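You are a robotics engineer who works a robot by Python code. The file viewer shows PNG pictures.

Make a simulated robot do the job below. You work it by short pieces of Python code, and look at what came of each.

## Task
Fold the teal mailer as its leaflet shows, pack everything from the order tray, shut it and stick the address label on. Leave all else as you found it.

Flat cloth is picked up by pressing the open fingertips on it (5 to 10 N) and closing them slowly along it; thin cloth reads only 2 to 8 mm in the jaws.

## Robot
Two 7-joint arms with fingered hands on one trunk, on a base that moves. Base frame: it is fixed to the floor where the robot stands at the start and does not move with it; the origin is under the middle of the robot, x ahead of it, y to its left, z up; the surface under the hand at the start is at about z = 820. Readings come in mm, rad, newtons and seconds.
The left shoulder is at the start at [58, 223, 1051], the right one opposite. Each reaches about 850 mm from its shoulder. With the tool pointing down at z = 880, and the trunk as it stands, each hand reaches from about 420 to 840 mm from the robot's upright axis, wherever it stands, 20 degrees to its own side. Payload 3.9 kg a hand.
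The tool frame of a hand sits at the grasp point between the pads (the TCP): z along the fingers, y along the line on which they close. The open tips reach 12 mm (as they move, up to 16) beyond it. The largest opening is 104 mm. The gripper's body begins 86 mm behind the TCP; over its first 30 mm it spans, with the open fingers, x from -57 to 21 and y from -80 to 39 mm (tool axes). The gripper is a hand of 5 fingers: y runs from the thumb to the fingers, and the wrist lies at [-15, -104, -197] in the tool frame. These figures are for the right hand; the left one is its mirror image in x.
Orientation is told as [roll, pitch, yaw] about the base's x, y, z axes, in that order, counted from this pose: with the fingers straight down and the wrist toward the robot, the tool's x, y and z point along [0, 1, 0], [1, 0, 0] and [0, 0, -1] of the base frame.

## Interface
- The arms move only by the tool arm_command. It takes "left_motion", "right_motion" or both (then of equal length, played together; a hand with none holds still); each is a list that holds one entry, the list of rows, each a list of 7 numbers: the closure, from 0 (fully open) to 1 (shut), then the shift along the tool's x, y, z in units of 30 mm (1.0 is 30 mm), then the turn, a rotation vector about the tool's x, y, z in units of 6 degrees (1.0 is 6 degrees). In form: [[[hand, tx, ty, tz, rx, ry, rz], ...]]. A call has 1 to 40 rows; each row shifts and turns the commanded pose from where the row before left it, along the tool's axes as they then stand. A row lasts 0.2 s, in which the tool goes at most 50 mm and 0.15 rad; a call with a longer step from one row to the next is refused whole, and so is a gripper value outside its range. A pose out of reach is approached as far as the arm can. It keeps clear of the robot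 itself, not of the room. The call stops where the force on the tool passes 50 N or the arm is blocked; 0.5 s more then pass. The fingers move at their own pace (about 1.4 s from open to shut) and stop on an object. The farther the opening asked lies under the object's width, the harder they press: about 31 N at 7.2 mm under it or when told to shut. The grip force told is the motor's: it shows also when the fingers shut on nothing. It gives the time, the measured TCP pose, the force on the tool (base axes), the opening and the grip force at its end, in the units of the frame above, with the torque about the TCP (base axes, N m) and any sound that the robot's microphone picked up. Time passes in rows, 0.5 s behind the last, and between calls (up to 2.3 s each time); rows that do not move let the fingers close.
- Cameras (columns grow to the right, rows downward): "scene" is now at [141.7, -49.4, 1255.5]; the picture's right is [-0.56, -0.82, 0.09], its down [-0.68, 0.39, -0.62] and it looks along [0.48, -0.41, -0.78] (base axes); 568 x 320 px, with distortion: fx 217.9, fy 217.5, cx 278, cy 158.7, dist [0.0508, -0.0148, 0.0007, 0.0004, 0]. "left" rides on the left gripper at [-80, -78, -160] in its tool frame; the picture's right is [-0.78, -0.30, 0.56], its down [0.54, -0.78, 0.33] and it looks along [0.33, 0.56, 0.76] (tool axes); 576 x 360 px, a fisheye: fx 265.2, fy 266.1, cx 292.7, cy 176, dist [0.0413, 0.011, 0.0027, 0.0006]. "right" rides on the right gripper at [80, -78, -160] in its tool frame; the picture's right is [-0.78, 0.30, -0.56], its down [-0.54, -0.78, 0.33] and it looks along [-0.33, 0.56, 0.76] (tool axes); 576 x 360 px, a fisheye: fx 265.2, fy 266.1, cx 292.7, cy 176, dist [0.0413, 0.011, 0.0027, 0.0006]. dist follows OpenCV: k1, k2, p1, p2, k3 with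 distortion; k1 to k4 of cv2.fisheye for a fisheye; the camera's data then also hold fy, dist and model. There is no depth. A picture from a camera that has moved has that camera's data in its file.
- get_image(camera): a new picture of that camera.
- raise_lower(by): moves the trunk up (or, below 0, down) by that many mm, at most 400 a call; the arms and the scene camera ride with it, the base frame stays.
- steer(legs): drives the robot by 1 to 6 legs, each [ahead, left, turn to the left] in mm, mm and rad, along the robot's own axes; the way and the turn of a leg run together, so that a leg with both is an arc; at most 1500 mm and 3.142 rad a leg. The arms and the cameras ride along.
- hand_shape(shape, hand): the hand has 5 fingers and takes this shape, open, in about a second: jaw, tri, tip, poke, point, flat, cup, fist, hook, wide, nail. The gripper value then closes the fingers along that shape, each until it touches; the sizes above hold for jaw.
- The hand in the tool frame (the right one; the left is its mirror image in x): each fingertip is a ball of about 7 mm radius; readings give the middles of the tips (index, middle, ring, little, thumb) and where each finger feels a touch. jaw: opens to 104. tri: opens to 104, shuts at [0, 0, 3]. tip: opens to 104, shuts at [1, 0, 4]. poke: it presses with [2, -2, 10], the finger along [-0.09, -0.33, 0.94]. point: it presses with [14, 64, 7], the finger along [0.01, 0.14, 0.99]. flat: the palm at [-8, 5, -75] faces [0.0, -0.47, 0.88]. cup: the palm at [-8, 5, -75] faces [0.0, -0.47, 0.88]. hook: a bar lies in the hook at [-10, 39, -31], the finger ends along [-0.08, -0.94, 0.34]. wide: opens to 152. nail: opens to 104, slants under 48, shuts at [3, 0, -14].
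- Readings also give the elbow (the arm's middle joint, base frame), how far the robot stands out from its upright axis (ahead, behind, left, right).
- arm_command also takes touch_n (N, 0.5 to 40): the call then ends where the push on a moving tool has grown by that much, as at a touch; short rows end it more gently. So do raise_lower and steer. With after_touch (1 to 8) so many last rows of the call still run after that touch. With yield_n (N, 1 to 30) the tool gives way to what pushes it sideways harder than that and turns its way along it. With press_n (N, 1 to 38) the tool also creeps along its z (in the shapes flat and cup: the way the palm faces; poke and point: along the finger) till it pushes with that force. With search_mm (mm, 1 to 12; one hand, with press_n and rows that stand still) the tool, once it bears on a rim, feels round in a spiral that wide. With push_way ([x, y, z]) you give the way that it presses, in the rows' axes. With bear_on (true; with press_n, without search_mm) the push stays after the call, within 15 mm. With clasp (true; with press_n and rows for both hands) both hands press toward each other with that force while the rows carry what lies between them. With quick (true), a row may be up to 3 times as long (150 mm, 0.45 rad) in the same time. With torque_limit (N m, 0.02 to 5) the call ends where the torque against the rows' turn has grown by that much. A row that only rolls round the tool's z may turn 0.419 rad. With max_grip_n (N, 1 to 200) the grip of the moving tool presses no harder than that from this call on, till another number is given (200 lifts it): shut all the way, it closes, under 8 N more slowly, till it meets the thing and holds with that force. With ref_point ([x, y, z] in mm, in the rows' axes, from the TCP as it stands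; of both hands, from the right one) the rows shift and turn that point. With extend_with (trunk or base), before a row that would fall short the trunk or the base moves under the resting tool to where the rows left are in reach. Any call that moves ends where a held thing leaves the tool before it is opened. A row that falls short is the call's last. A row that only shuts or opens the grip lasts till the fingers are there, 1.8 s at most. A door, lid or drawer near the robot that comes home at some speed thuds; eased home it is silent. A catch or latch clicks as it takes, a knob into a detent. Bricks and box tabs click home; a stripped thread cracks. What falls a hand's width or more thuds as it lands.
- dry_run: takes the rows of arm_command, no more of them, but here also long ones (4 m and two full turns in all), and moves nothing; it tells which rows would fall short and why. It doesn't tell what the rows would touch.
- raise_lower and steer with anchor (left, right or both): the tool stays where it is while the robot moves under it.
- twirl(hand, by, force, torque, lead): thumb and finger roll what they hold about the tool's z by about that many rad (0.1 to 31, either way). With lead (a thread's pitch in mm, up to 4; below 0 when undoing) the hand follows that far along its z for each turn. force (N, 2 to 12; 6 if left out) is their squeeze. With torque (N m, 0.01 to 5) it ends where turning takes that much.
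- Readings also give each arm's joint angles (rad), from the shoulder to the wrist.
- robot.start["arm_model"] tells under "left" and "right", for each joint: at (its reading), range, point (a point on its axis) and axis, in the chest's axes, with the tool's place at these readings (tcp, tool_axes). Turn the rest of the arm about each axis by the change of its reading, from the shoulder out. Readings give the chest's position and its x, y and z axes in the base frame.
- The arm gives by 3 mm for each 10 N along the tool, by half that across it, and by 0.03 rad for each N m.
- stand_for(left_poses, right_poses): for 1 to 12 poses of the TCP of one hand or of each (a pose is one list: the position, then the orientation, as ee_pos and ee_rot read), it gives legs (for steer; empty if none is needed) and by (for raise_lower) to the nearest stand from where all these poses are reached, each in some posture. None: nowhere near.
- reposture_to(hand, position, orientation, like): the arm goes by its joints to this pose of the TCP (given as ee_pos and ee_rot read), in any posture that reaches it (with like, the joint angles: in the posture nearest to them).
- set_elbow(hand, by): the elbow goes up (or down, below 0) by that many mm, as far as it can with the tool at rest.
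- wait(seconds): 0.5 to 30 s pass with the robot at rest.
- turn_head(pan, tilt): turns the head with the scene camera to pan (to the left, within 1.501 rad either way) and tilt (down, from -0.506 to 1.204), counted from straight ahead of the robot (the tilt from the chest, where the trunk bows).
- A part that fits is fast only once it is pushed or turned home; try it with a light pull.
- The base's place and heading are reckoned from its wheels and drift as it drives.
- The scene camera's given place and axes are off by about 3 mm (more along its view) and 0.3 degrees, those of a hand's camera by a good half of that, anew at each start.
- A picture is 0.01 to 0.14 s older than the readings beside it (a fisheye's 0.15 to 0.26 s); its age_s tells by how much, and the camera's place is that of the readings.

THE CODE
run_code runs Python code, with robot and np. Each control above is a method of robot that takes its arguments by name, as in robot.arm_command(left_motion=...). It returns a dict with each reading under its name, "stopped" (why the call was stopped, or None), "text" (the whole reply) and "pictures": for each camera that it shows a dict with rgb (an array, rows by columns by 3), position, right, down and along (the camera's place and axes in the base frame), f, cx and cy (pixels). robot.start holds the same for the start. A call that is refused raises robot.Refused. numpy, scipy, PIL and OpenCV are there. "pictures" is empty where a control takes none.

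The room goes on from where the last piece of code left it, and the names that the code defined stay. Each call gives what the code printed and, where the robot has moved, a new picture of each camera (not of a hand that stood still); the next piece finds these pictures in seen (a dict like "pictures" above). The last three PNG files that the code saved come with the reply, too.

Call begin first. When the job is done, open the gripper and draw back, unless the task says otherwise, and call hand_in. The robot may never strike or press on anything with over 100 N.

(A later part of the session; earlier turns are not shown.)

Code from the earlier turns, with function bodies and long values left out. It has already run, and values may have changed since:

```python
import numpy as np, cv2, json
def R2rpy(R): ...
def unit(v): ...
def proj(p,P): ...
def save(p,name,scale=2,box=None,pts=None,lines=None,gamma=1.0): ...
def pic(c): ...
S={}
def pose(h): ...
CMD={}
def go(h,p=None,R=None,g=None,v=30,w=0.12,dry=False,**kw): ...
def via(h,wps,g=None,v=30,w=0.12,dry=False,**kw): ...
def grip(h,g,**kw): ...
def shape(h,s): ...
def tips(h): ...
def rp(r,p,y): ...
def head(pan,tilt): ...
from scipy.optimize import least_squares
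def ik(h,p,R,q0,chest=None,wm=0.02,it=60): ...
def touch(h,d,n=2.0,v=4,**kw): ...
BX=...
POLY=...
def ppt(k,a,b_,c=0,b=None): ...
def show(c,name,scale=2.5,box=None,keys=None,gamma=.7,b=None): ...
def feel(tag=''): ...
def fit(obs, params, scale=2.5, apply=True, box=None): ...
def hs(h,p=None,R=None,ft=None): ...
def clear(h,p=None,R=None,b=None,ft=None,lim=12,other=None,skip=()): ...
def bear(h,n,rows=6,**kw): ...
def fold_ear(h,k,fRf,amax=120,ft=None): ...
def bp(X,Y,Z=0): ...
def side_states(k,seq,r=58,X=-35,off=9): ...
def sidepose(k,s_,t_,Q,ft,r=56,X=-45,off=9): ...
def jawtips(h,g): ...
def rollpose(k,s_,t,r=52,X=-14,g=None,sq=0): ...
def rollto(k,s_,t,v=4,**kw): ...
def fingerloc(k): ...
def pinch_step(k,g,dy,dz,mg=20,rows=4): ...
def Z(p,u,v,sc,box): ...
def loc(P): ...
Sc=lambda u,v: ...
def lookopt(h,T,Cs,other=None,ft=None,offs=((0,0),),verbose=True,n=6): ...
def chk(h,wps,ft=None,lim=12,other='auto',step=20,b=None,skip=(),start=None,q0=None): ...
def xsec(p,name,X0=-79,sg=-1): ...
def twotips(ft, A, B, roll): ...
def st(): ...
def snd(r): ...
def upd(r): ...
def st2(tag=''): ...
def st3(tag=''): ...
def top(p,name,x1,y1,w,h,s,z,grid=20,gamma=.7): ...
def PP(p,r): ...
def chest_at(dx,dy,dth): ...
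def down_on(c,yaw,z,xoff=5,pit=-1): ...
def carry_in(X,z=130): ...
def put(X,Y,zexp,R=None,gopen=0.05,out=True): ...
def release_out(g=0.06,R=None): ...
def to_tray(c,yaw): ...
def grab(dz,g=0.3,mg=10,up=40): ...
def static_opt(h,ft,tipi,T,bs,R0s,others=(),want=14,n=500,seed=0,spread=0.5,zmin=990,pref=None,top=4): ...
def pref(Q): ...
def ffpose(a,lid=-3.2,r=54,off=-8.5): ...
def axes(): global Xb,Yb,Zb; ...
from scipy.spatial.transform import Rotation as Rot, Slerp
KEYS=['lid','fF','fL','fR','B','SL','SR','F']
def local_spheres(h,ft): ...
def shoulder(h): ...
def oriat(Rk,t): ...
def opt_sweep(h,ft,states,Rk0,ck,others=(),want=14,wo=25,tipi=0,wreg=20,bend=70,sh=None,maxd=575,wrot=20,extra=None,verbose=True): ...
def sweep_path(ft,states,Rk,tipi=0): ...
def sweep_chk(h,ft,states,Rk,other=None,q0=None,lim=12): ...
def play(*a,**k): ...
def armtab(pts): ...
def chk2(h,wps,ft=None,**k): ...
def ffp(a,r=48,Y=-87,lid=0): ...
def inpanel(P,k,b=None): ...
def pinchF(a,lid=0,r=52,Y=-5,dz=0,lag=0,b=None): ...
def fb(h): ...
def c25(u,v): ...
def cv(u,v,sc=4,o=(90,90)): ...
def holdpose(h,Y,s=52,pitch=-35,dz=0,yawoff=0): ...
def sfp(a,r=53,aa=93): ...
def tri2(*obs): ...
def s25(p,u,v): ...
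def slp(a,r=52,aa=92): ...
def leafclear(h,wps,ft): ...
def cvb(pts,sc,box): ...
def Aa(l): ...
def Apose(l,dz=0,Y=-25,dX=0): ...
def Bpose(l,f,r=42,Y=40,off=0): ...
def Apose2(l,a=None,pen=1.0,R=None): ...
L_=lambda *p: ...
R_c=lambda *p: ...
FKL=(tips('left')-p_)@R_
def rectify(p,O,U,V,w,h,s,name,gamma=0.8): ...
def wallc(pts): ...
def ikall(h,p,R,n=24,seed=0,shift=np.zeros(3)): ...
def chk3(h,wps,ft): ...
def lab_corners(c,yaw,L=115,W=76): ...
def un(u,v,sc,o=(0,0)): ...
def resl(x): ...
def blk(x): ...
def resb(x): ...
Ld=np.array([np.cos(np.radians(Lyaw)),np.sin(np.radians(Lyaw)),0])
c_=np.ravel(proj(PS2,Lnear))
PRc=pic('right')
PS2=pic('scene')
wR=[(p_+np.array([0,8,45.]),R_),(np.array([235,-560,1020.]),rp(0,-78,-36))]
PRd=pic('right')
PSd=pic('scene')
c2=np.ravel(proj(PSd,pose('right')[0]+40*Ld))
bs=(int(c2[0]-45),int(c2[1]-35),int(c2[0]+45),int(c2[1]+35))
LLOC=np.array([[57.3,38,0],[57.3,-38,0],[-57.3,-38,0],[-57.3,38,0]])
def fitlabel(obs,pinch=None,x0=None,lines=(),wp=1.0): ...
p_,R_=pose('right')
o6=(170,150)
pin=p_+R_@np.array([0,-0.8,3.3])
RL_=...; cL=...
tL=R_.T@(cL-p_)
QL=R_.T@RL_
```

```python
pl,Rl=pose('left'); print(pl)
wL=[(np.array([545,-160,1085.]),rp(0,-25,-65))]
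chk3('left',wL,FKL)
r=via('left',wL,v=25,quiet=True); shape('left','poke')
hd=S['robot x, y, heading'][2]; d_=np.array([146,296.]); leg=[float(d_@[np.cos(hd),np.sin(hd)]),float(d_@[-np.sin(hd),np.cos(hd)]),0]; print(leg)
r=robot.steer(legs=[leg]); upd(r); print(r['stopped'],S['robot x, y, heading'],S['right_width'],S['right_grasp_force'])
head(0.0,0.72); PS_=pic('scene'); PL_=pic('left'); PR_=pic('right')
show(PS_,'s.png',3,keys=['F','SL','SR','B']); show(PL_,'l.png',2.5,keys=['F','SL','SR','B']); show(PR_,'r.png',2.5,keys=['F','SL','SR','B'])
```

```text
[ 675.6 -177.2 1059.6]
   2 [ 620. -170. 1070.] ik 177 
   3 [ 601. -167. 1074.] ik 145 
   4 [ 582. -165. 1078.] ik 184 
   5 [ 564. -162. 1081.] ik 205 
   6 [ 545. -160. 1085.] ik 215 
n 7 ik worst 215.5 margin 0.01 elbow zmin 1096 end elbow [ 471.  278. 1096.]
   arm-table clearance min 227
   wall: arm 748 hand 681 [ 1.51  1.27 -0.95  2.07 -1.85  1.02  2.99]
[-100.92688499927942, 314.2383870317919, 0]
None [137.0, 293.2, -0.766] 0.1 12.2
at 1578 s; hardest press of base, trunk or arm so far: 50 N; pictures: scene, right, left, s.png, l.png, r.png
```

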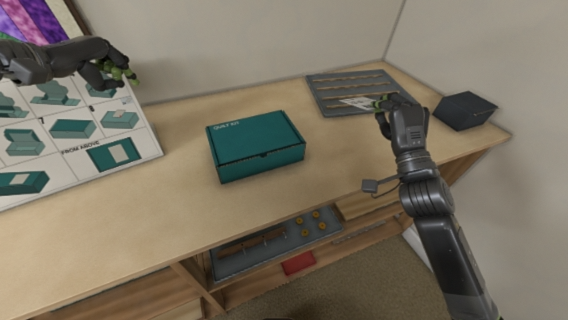

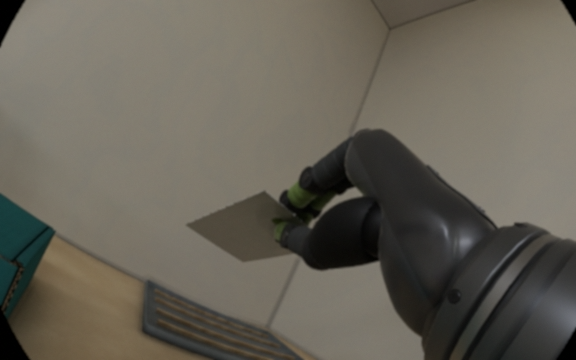

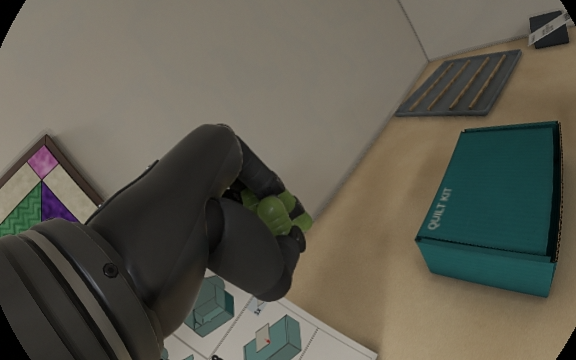

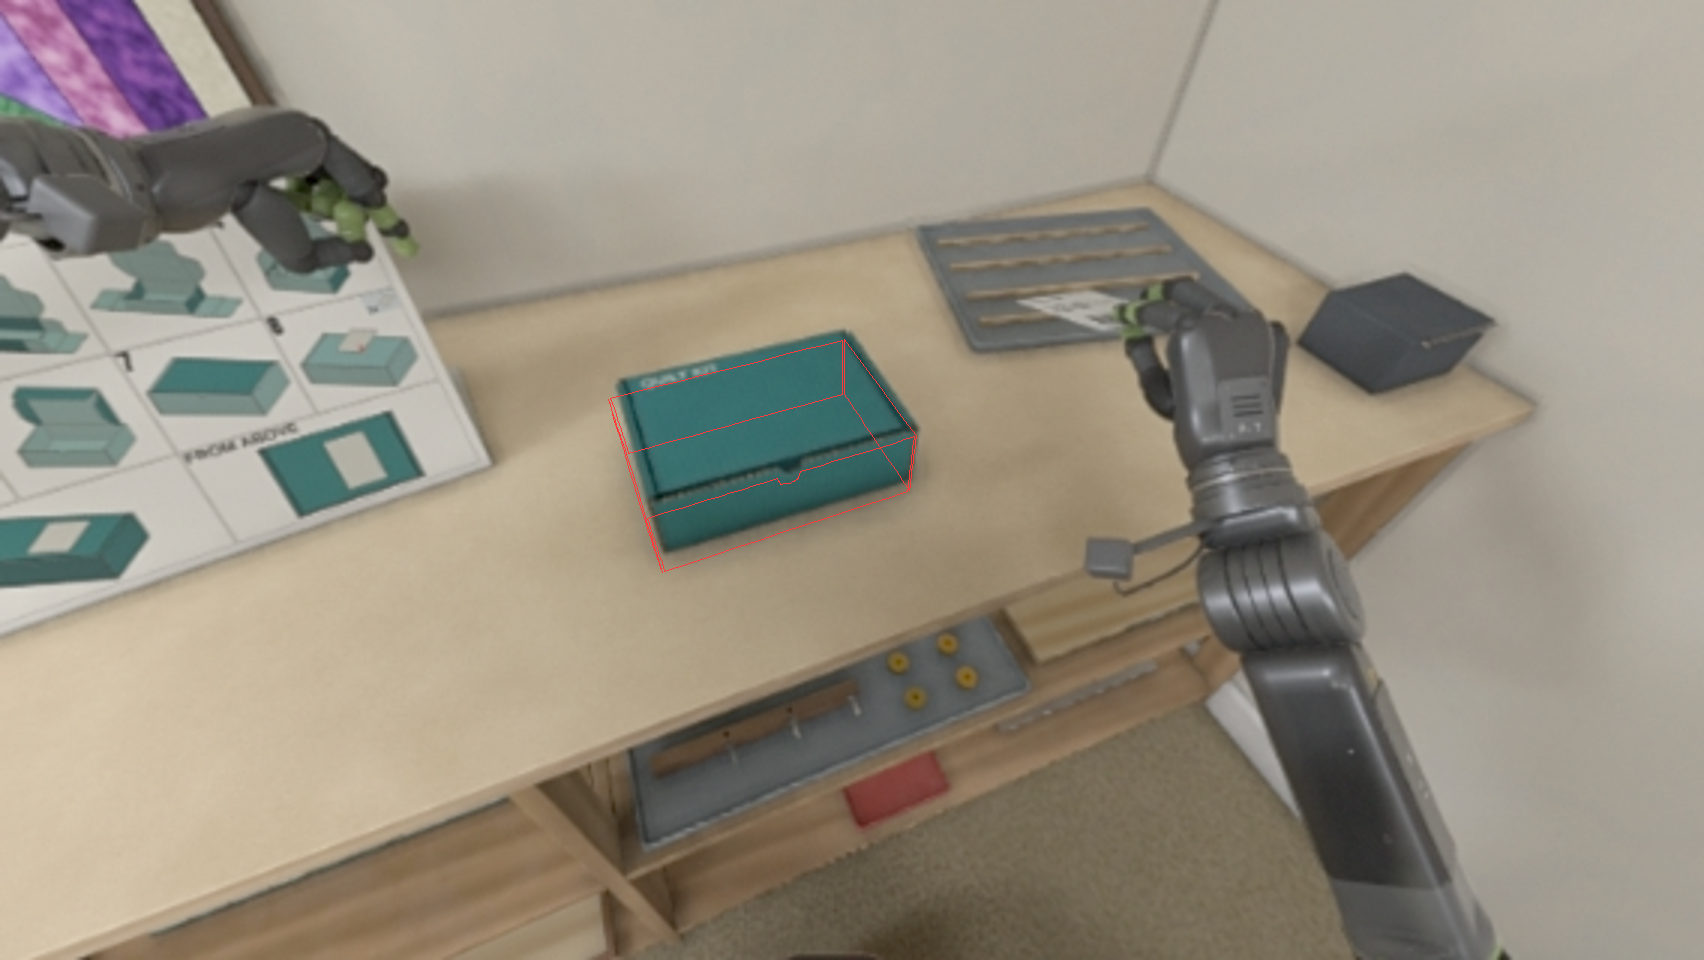

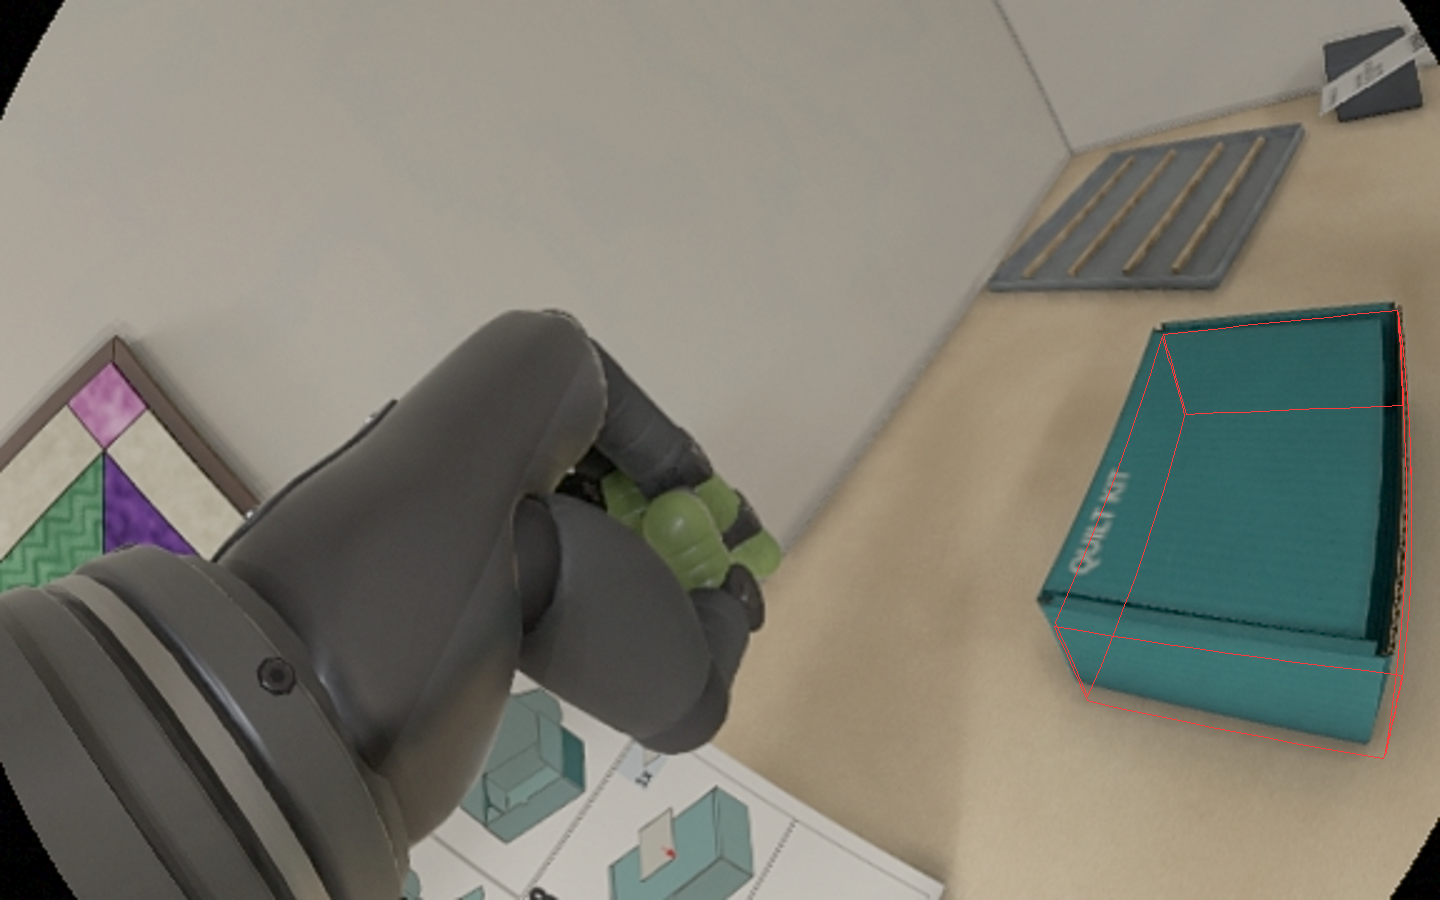

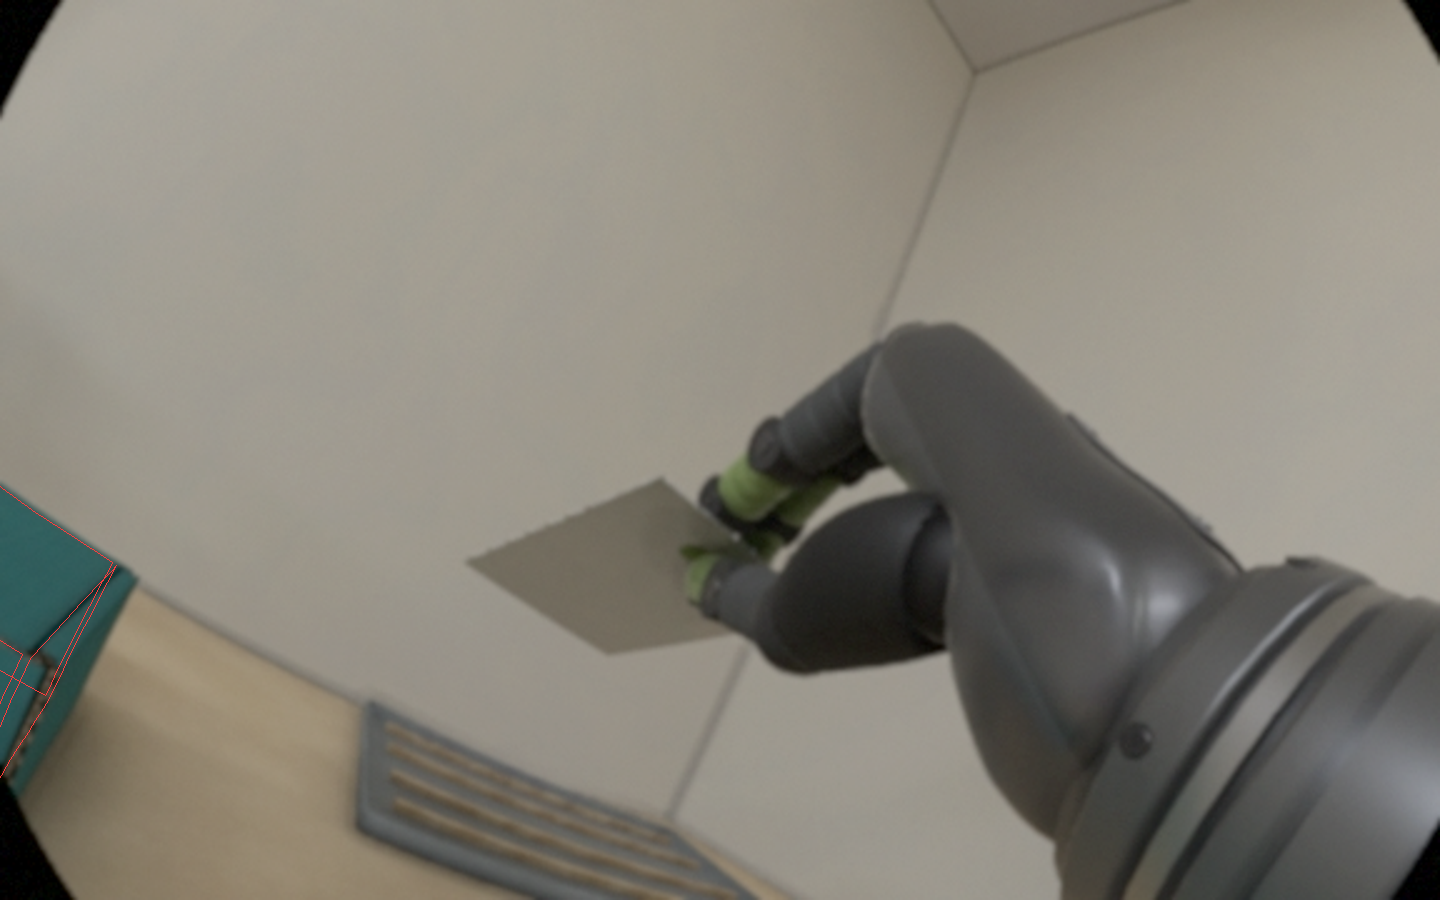

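```python
import inspect
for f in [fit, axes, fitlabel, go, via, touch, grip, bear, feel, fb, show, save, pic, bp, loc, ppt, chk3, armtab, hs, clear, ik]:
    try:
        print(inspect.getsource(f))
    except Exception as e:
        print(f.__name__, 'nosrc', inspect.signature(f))
print(BX)
print(pose('right'), pose('left'))
print(list(S.keys()))
```

```text
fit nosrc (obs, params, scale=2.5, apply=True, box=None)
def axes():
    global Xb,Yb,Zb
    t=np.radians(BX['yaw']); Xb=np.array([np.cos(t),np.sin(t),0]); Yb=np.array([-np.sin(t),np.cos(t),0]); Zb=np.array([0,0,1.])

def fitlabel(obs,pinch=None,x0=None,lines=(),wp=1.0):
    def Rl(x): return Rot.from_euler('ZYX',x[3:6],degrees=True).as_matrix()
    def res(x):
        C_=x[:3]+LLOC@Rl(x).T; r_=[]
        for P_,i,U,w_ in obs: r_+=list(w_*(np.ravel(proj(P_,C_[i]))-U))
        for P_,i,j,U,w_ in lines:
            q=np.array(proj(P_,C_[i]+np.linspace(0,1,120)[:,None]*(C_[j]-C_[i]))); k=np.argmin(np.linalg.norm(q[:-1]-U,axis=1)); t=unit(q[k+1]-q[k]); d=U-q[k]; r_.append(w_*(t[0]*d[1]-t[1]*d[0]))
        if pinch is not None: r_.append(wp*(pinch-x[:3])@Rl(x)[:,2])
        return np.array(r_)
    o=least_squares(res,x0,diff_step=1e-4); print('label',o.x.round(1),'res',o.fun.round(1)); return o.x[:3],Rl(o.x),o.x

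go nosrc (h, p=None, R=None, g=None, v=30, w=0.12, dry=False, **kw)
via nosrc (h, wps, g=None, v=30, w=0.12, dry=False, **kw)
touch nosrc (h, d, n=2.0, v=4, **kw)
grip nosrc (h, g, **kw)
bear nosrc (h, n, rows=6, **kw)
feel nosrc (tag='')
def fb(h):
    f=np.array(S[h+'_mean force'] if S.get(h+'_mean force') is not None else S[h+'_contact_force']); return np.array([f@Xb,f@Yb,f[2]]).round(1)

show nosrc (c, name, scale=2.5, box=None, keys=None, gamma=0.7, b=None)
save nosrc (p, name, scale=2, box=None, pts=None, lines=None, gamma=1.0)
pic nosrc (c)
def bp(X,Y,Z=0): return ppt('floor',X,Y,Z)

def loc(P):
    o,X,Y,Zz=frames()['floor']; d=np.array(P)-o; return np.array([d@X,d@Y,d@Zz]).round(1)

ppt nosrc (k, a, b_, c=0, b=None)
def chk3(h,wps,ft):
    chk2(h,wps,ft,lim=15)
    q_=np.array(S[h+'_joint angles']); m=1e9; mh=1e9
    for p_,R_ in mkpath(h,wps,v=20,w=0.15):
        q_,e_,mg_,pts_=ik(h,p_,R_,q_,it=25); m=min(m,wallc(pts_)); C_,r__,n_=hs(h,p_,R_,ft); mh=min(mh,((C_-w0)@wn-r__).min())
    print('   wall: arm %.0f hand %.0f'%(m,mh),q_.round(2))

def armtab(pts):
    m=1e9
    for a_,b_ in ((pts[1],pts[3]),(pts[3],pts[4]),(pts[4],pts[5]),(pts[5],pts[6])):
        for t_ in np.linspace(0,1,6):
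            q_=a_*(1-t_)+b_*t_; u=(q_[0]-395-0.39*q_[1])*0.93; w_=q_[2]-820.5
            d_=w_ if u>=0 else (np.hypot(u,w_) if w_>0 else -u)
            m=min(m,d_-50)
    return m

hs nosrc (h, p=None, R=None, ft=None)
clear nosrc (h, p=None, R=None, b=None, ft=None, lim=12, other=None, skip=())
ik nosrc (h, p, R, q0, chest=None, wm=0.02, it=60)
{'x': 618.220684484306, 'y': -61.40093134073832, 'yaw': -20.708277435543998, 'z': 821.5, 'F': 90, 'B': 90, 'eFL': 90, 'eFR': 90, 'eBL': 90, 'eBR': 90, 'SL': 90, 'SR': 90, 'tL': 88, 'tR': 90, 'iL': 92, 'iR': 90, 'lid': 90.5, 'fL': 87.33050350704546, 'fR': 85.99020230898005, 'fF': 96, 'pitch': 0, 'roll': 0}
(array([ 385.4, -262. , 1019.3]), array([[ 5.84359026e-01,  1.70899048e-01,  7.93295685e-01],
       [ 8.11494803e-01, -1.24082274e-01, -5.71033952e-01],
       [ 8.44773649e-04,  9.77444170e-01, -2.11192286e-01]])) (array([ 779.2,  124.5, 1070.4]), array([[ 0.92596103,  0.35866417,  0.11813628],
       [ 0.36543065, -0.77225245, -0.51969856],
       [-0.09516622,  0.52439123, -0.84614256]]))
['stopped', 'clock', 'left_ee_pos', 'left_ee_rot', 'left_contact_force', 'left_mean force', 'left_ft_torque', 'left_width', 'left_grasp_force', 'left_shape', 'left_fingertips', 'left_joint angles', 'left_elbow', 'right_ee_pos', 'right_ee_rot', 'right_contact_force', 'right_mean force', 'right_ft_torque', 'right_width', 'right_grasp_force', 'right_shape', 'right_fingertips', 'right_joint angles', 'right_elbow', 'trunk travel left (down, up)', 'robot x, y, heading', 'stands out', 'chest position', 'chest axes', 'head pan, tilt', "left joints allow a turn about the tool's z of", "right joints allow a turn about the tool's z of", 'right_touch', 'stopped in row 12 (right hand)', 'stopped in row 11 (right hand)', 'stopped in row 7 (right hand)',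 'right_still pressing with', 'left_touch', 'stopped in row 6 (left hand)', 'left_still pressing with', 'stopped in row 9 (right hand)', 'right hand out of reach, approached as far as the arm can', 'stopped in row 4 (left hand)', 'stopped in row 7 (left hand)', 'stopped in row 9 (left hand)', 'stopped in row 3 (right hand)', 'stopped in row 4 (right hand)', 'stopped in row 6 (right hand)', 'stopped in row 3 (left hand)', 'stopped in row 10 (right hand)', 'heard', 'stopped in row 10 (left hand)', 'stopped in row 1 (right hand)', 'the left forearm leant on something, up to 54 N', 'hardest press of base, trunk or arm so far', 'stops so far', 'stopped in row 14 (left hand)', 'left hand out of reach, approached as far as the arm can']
at 1578 s; hardest press of base, trunk or arm so far: 50 N; pictures: none, as the robot has not moved
```

```python
PL_=pic('left'); PS_=pic('scene'); PR_=pic('right')
print(POLY.keys() if hasattr(POLY,'keys') else POLY)
print(KEYS)
save(PL_,'l.png',2.5); save(PS_,'s.png',2.5); save(PR_,'r.png',2.5)
print(S['left_joint angles'],S['right_joint angles'], R2rpy(pose('left')[1]), R2rpy(pose('right')[1]))
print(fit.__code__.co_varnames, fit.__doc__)
print(CMD)
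```

```text
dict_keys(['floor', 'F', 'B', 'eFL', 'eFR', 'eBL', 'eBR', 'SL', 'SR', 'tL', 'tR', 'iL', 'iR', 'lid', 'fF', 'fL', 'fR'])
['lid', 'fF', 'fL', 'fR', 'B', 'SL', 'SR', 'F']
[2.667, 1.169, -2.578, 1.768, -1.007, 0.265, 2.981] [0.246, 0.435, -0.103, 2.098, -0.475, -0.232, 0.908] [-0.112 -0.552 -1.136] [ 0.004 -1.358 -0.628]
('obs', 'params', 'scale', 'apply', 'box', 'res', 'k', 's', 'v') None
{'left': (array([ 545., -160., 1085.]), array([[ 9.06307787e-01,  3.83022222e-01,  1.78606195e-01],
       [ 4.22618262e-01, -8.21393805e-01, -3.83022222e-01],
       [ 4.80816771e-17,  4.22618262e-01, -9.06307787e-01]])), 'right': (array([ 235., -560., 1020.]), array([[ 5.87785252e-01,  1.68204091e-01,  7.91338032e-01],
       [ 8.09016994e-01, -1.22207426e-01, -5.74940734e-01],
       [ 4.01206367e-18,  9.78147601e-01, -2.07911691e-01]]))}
at 1578 s; hardest press of base, trunk or arm so far: 50 N; pictures: l.png, s.png, r.png
```

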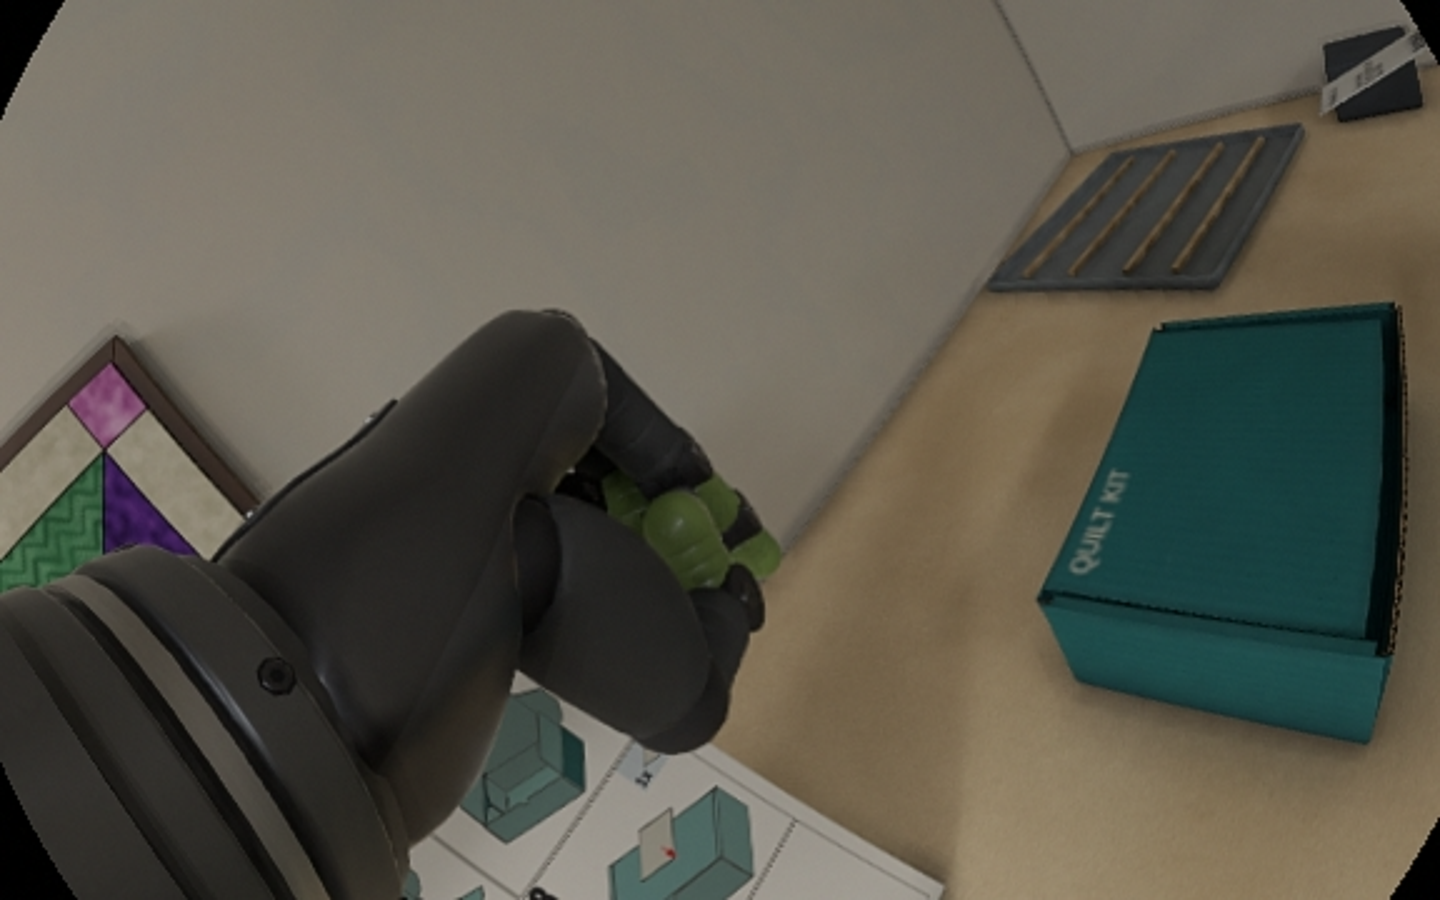

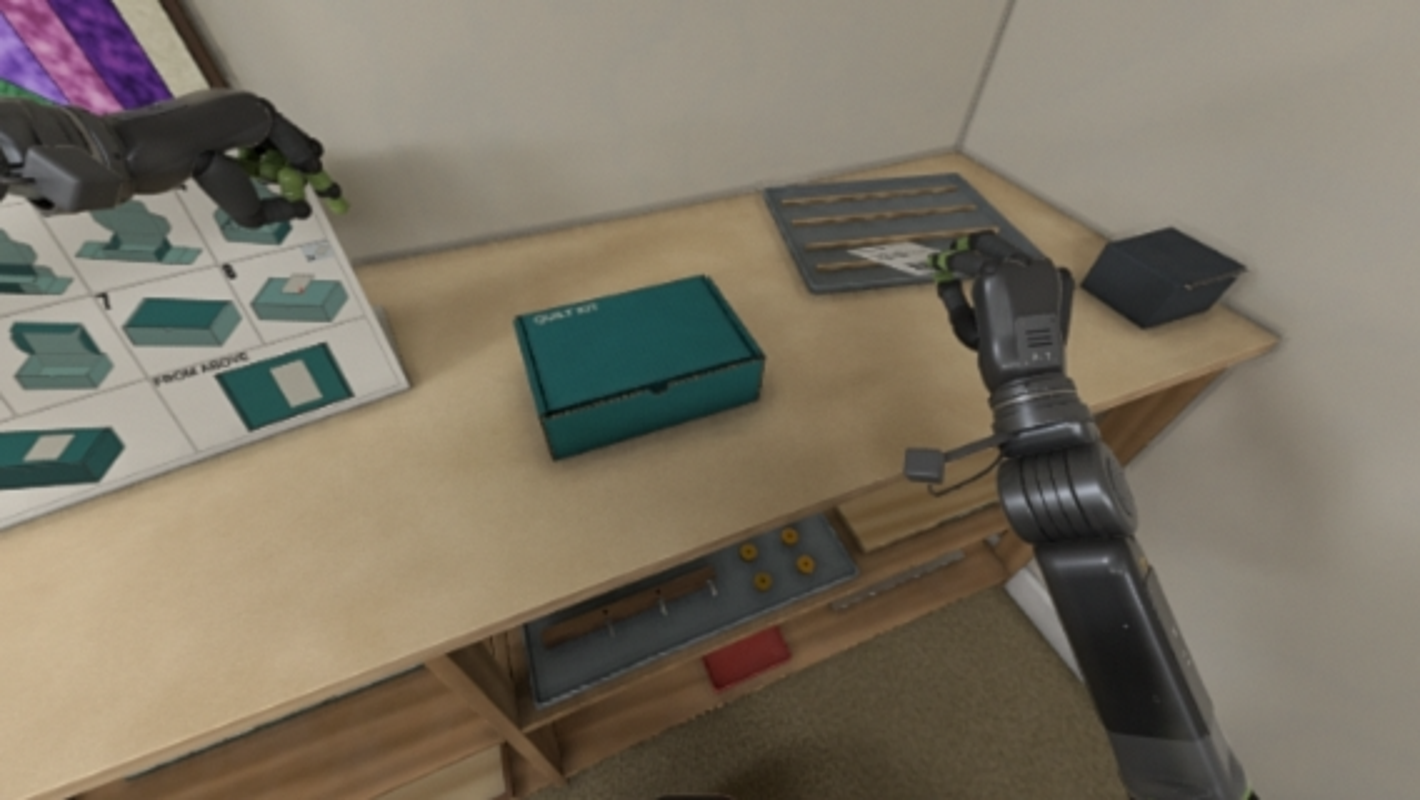

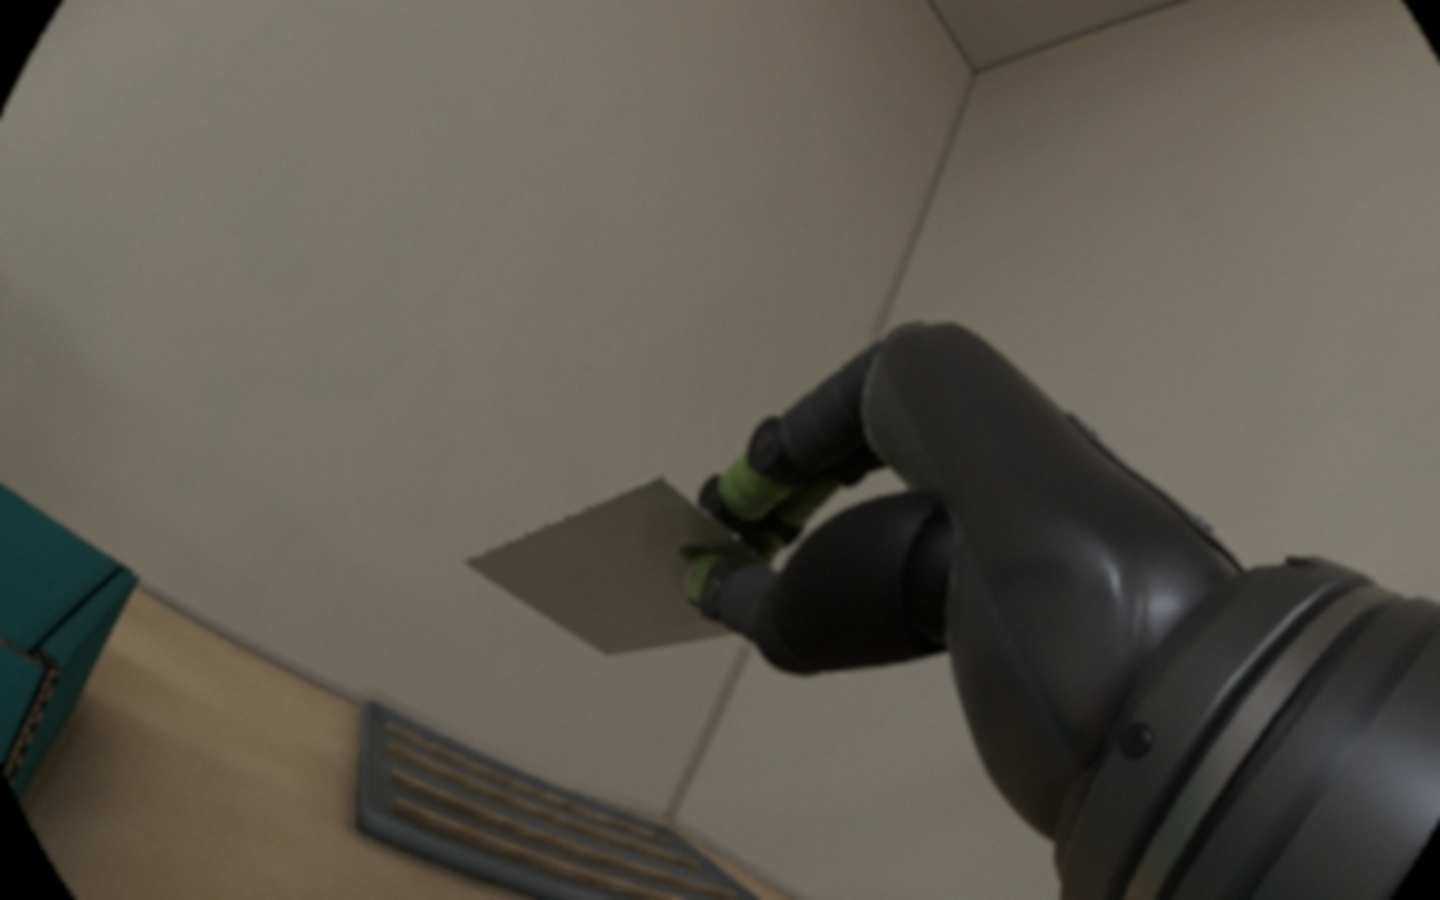

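```python
def boxfit(obs,apply=True,x0=None):
    def P3(x,c):
        t=np.radians(x[2]); return np.array([x[0]+c[0]*np.cos(t)-c[1]*np.sin(t), x[1]+c[0]*np.sin(t)+c[1]*np.cos(t), BX['z']+c[2]])
    def res(x):
        r_=[]
        for P_,c,U,w_ in obs: r_+=list(w_*(np.ravel(proj(P_,P3(x,c)))-np.array(U)))
        return np.array(r_)
    o=least_squares(res,[BX['x'],BX['y'],BX['yaw']],diff_step=1e-4)
    print('box',o.x.round(1),'res',o.fun.round(1))
    if apply: BX.update(x=o.x[0],y=o.x[1],yaw=o.x[2]); axes()
    return o.x
print(un(100,100,2.5,(0,0)), POLY['floor'],POLY['lid'],POLY['B'],POLY['SL'])
hx,hy,hz=82.5,126,76
oL=[(PL_,(hx,hy,hz),un(1039,599,2.5,(0,0)),1),(PL_,(hx,-hy,hz),un(1153,326,2.5,(0,0)),1),(PL_,(-hx,-hy,hz),un(1399,305,2.5,(0,0)),1),(PL_,(-hx,hy,hz),un(1392,657,2.5,(0,0)),1),(PL_,(-hx,hy,0),un(1368,743,2.5,(0,0)),1),(PL_,(hx,hy,0),un(1080,683,2.5,(0,0)),1)]
oS=[(PS_,(hx,hy,hz),un(515,318,2.5,(0,0)),1),(PS_,(hx,-hy,hz),un(707,276,2.5,(0,0)),1),(PS_,(-hx,-hy,hz),un(765,357,2.5,(0,0)),1),(PS_,(-hx,hy,hz),un(541,415,2.5,(0,0)),1),(PS_,(-hx,hy,0),un(554,459,2.5,(0,0)),1),(PS_,(-hx,-hy,0),un(759,400,2.5,(0,0)),1)]
boxfit(oS,False); boxfit(oL,True)
show(PL_,'l.png',4,(380,100,576,320)); show(PS_,'s.png',5,(190,90,330,200)); show(PR_,'r.png',4,(0,170,200,360))
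```

```text
[39.7 39.7] [(-82.5, -126), (82.5, -126), (82.5, 126), (-82.5, 126)] [(0, -114.5), (162, -114.5), (162, 114.5), (0, 114.5)] [(0, -123.5), (76, -123.5), (76, 123.5), (0, 123.5)] [(0, -82), (76, -82), (76, 82), (0, 82)]
box [630.4 -77.2 -22.8] res [-0.   0.3  1.  -0.2 -0.2 -0.9 -0.4  0.1  0.   0.4 -0.1  0.1]
box [620.3 -72.1 -22. ] res [ 3.1  3.   3.4  0.1 -2.5 -0.3 -3.2 -0.   0.7 -0.5  0.1 -0.5]
at 1578 s; hardest press of base, trunk or arm so far: 50 N; pictures: l.png, s.png, r.png
```

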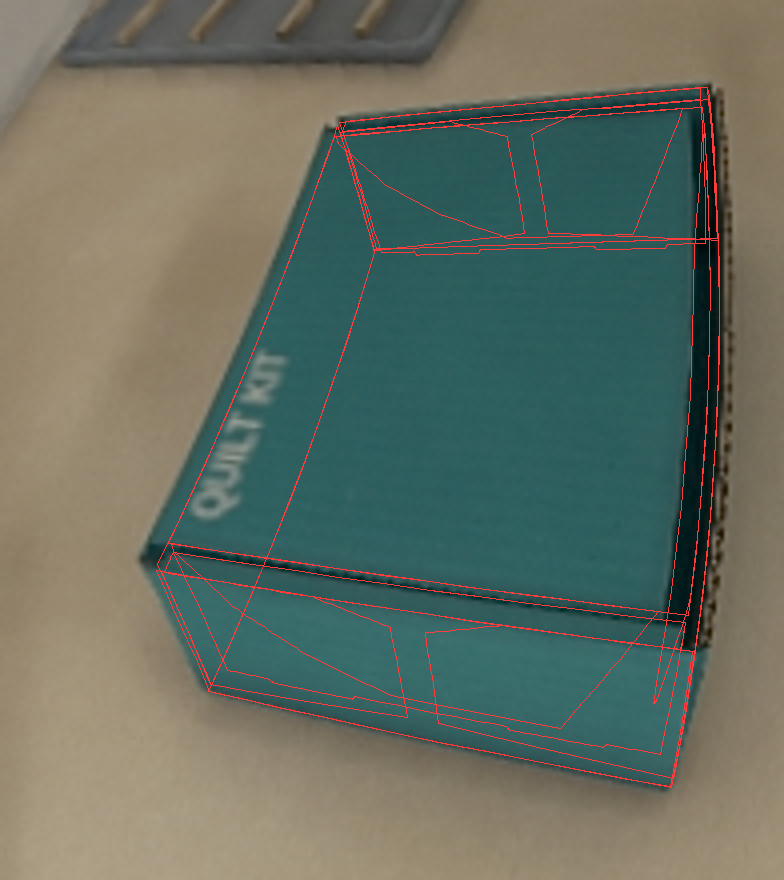

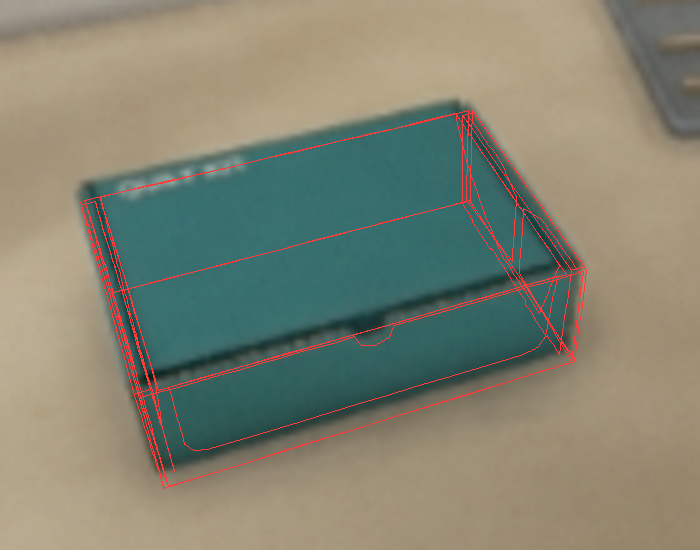

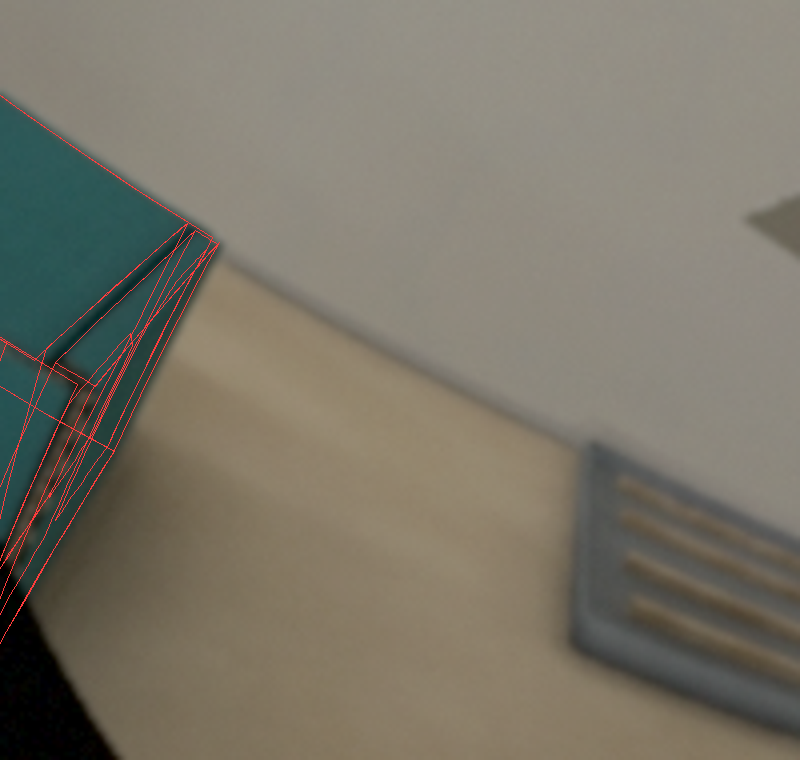

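```python
pR,RR_=pose('right')
cL=pR+RR_@tL; RLb=RR_@QL
C4=cL+LLOC@RLb.T
print(cL,C4,LLOC)
save(PL_,'l.png',10,(510,0,576,60),pts=list(C4)); save(PS_,'s.png',10,(325,80,400,125),pts=list(C4)); save(PR_,'r.png',6,(170,170,330,280),pts=list(C4))
print(tips('right'))
```

```text
[ 422.75405937 -280.57288331 1006.89812543] [[ 489.28375461 -271.34033982  992.20629803]
 [ 454.30736512 -338.68687129  988.07146091]
 [ 356.22436413 -289.80542679 1021.58995283]
 [ 391.20075362 -222.45889533 1025.72478994]] [[ 57.3  38.    0. ]
 [ 57.3 -38.    0. ]
 [-57.3 -38.    0. ]
 [-57.3  38.    0. ]]
[[ 394.59533974 -257.53411508 1022.35149127]
 [ 384.24353122 -271.76919569 1023.37742511]
 [ 318.15135674 -243.28306447 1029.54628243]
 [ 306.47679406 -250.64878348 1028.81091202]
 [ 387.11315704 -263.10346409 1012.61962127]]
at 1578 s; hardest press of base, trunk or arm so far: 50 N; pictures: l.png, s.png, r.png
```

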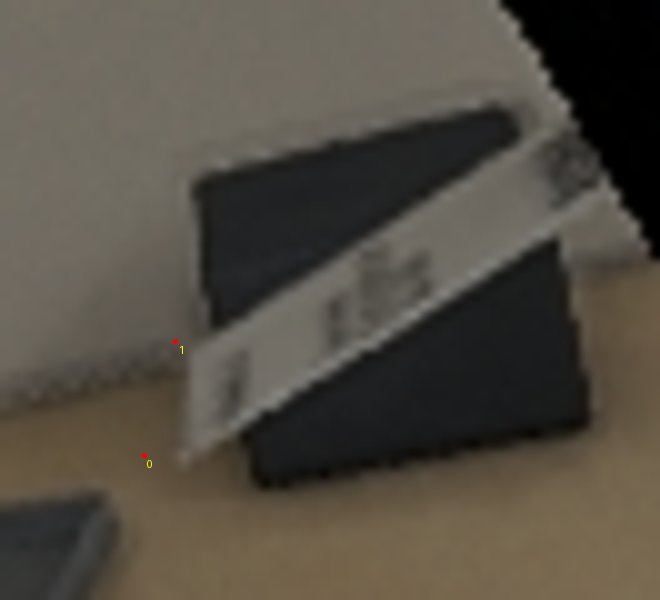

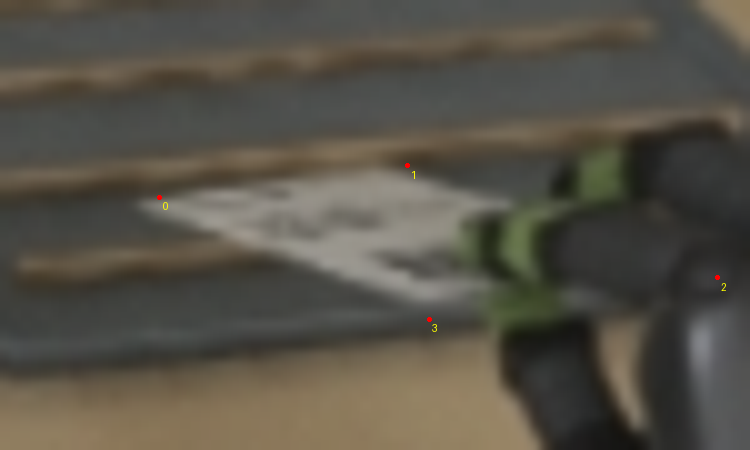

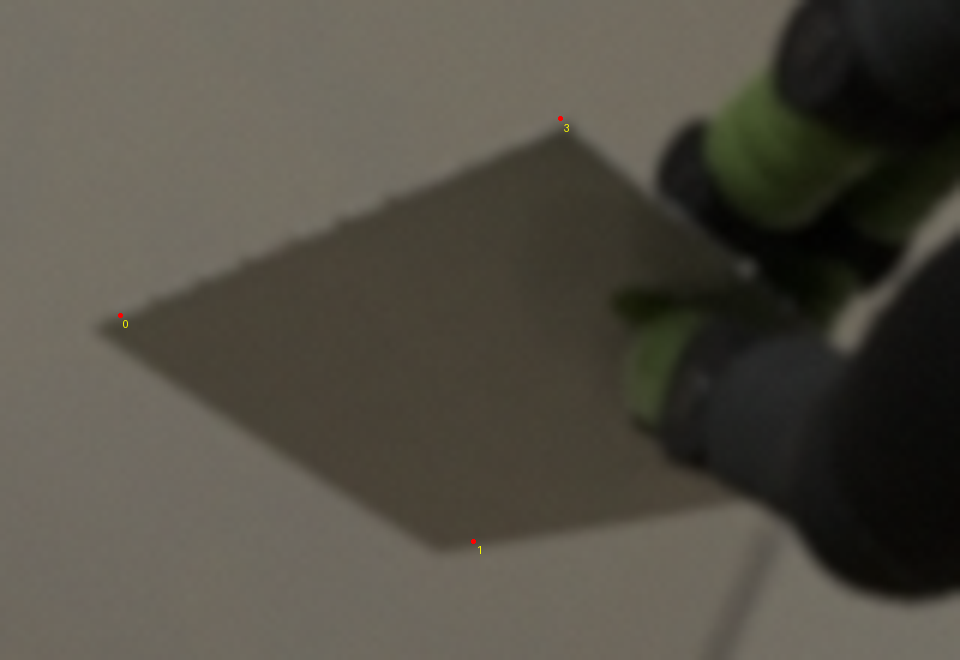

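```python
obsL=[(PR_,0,un(93,329,6,(170,170)),1),(PR_,1,un(440,554,6,(170,170)),1),(PR_,3,un(566,126,6,(170,170)),1),
      (PL_,0,un(181,465,10,(510,0)),0.7),(PL_,1,un(193,347,10,(510,0)),0.7),
      (PS_,0,un(135,205,10,(325,80)),0.3),(PS_,1,un(390,168,10,(325,80)),0.3),(PS_,3,un(420,305,10,(325,80)),0.3)]
T_=tips('right'); pin=(T_[0]+T_[1])/4+T_[4]/2
x0=np.r_[cL,Rot.from_matrix(RLb).as_euler('ZYX',degrees=True)]
print(x0)
c1,R1,x1=fitlabel(obsL,pin,x0,lines=[(PR_,1,2,un(740,497,6,(170,170)),1),(PR_,3,2,un(660,200,6,(170,170)),0.5)])
tL=RR_.T@(c1-pR); QL=RR_.T@R1
print(tL,QL.round(3),'pinch in label',(pin-c1)@R1, (T_-c1)@R1)
def Rlab(tau,yaw=None,roll=0): return Rot.from_euler('ZYX',[BX['yaw'] if yaw is None else yaw,tau,roll],degrees=True).as_matrix()
def labpose(tau,Xf,Yc,Zf,roll=0,dyaw=0):
    Rl_=Rlab(tau,BX['yaw']+dyaw,roll); far=bp(Xf,Yc,Zf); c_=far-57.3*Rl_[:,0]; Rt=Rl_@QL.T; return c_-Rt@tL,Rt
for tau in (14,18,22,26):
    p_,Rt=labpose(tau,56,-18.5,76)
    q_,e_,mg_,pts_=ik('right',p_,Rt,np.array(S['right_joint angles']),it=80)
    C_,r__,n_=hs('right',p_,Rt,None)
    print(tau,loc(p_),np.degrees(R2rpy(Rt)).round(1),q_.round(2),np.round(e_,1),np.round(mg_,2),'armtab',round(armtab(pts_)),'elbow',pts_[3].round(0))
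    clear('right',p_,Rt,lim=25)
```

```text
[ 422.75405937 -280.57288331 1006.89812543  -26.49020422   17.00663693
    3.26152781]
label [ 422.7 -278.1 1004.8  -24.3   19.     2.4] res [-0.7 -0.1  1.2 -0.8  0.2 -0.4 -0.9  1.3 -0.9  1.2  0.4  0.5  0.   0.4
  0.4  0.7 -0.8  0.1  0.1]
[ 8.72101981 -5.76943372 41.82580436] [[ 0.188  0.982  0.024]
 [-0.123 -0.001  0.992]
 [ 0.974 -0.19   0.12 ]] pinch in label [-39.39831879  -1.18110156   0.1378437 ] [[ -37.90728192    7.42361219    5.1656499 ]
 [ -41.63453786   -9.80060219    5.69856831]
 [-111.68351152  -11.73094448  -11.82584518]
 [-118.64647861  -23.36731832  -14.5094795 ]
 [ -39.02572769   -1.17370813   -5.15642171]]
14 [-41.3 -19.1 100.8] [-10.6 -83.  -22.4] [ 0.21 -0.25 -0.38  1.61  0.27  0.33 -0.54] 0.0 0.16 armtab -25 elbow [114. 136. 792.]
18 [-39.3 -19.1 107.5] [-10.7 -79.  -22.2] [ 0.18 -0.34 -0.31  1.68 -0.04  0.19 -0.33] 0.0 0.07 armtab -4 elbow [125. 162. 799.]
22 [-36.9 -19.1 114.1] [-10.8 -75.  -22.2] [ 0.17 -0.39 -0.28  1.73 -0.61  0.06  0.19] 2.5 0.01 armtab 17 elbow [135. 176. 805.]
26 [-34.  -19.1 120.5] [-10.8 -71.  -22.1] [ 0.49  0.1  -0.78  1.78 -1.2  -0.62  1.26] 0.0 0.5 armtab 37 elbow [101.   2. 807.]
at 1578 s; hardest press of base, trunk or arm so far: 50 N; pictures: none, as the robot has not moved
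```

```python
print(FKL)
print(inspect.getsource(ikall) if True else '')
tipL=np.array([-2,4.2,4.1])
def pinpose(X,Y,Z_,yaw=-60,pitch=-19,roll=0):
    Rt=rp(roll,pitch,yaw); return bp(X,Y,Z_+7)-Rt@tipL,Rt
qL=np.array(S['left_joint angles'])
print([ (np.round(j['range'],2)) for j in robot.start['arm_model']['left']['joints']] if 'joints' in robot.start['arm_model']['left'] else robot.start['arm_model']['left'])
for yaw in (-40,-60,-80,-100):
  for pitch in (-19,-30):
    p_,Rt=pinpose(46,-18.5,80,yaw,pitch)
    q_,e_,mg_,pts_=ik('left',p_,Rt,qL,it=100)
    print(yaw,pitch,q_.round(2),np.round(e_,1),np.round(mg_,2),'armtab',round(armtab(pts_)),'elbow',pts_[3].round(0),'wrist',pts_[5].round(0))
```

```text
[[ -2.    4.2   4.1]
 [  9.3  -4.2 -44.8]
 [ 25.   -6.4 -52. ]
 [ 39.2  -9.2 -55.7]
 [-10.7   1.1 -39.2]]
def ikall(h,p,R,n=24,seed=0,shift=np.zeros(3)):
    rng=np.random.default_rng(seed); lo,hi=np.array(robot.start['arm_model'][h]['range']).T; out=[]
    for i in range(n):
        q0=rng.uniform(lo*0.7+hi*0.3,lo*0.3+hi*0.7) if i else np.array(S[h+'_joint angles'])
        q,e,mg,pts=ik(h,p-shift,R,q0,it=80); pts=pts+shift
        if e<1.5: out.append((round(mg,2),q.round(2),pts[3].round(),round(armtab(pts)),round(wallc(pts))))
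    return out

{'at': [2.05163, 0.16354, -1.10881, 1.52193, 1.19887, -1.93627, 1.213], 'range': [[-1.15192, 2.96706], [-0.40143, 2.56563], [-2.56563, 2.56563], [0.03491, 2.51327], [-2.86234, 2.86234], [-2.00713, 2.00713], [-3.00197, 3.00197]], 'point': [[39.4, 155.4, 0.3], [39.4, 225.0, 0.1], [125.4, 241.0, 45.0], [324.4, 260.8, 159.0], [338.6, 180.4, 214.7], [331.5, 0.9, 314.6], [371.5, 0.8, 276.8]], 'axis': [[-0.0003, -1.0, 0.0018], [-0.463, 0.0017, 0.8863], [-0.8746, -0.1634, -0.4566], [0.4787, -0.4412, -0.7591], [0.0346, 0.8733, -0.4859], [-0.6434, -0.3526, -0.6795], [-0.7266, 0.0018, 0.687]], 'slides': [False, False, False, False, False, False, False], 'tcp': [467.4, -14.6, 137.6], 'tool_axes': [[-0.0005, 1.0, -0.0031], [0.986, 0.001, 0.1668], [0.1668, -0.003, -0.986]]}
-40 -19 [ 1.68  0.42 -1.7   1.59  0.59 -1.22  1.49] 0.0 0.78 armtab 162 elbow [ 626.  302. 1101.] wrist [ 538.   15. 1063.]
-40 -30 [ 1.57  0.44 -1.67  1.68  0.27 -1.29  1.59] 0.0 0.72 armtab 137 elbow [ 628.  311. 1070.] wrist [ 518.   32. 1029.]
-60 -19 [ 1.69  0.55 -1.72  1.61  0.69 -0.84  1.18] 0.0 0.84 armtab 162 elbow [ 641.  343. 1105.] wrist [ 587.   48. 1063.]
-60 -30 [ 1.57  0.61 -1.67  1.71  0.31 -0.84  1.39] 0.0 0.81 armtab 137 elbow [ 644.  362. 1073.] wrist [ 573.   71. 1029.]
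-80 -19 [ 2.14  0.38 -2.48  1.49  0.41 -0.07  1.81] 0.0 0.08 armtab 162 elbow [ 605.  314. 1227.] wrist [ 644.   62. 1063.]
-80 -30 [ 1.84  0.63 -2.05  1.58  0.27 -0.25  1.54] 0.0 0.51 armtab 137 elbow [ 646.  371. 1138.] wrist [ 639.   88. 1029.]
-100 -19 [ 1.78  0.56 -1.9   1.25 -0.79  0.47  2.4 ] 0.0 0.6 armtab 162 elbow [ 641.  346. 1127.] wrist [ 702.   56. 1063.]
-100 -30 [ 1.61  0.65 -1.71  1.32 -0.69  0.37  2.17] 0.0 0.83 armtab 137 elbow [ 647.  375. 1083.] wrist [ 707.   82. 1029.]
at 1578 s; hardest press of base, trunk or arm so far: 50 N; pictures: none, as the robot has not moved
```

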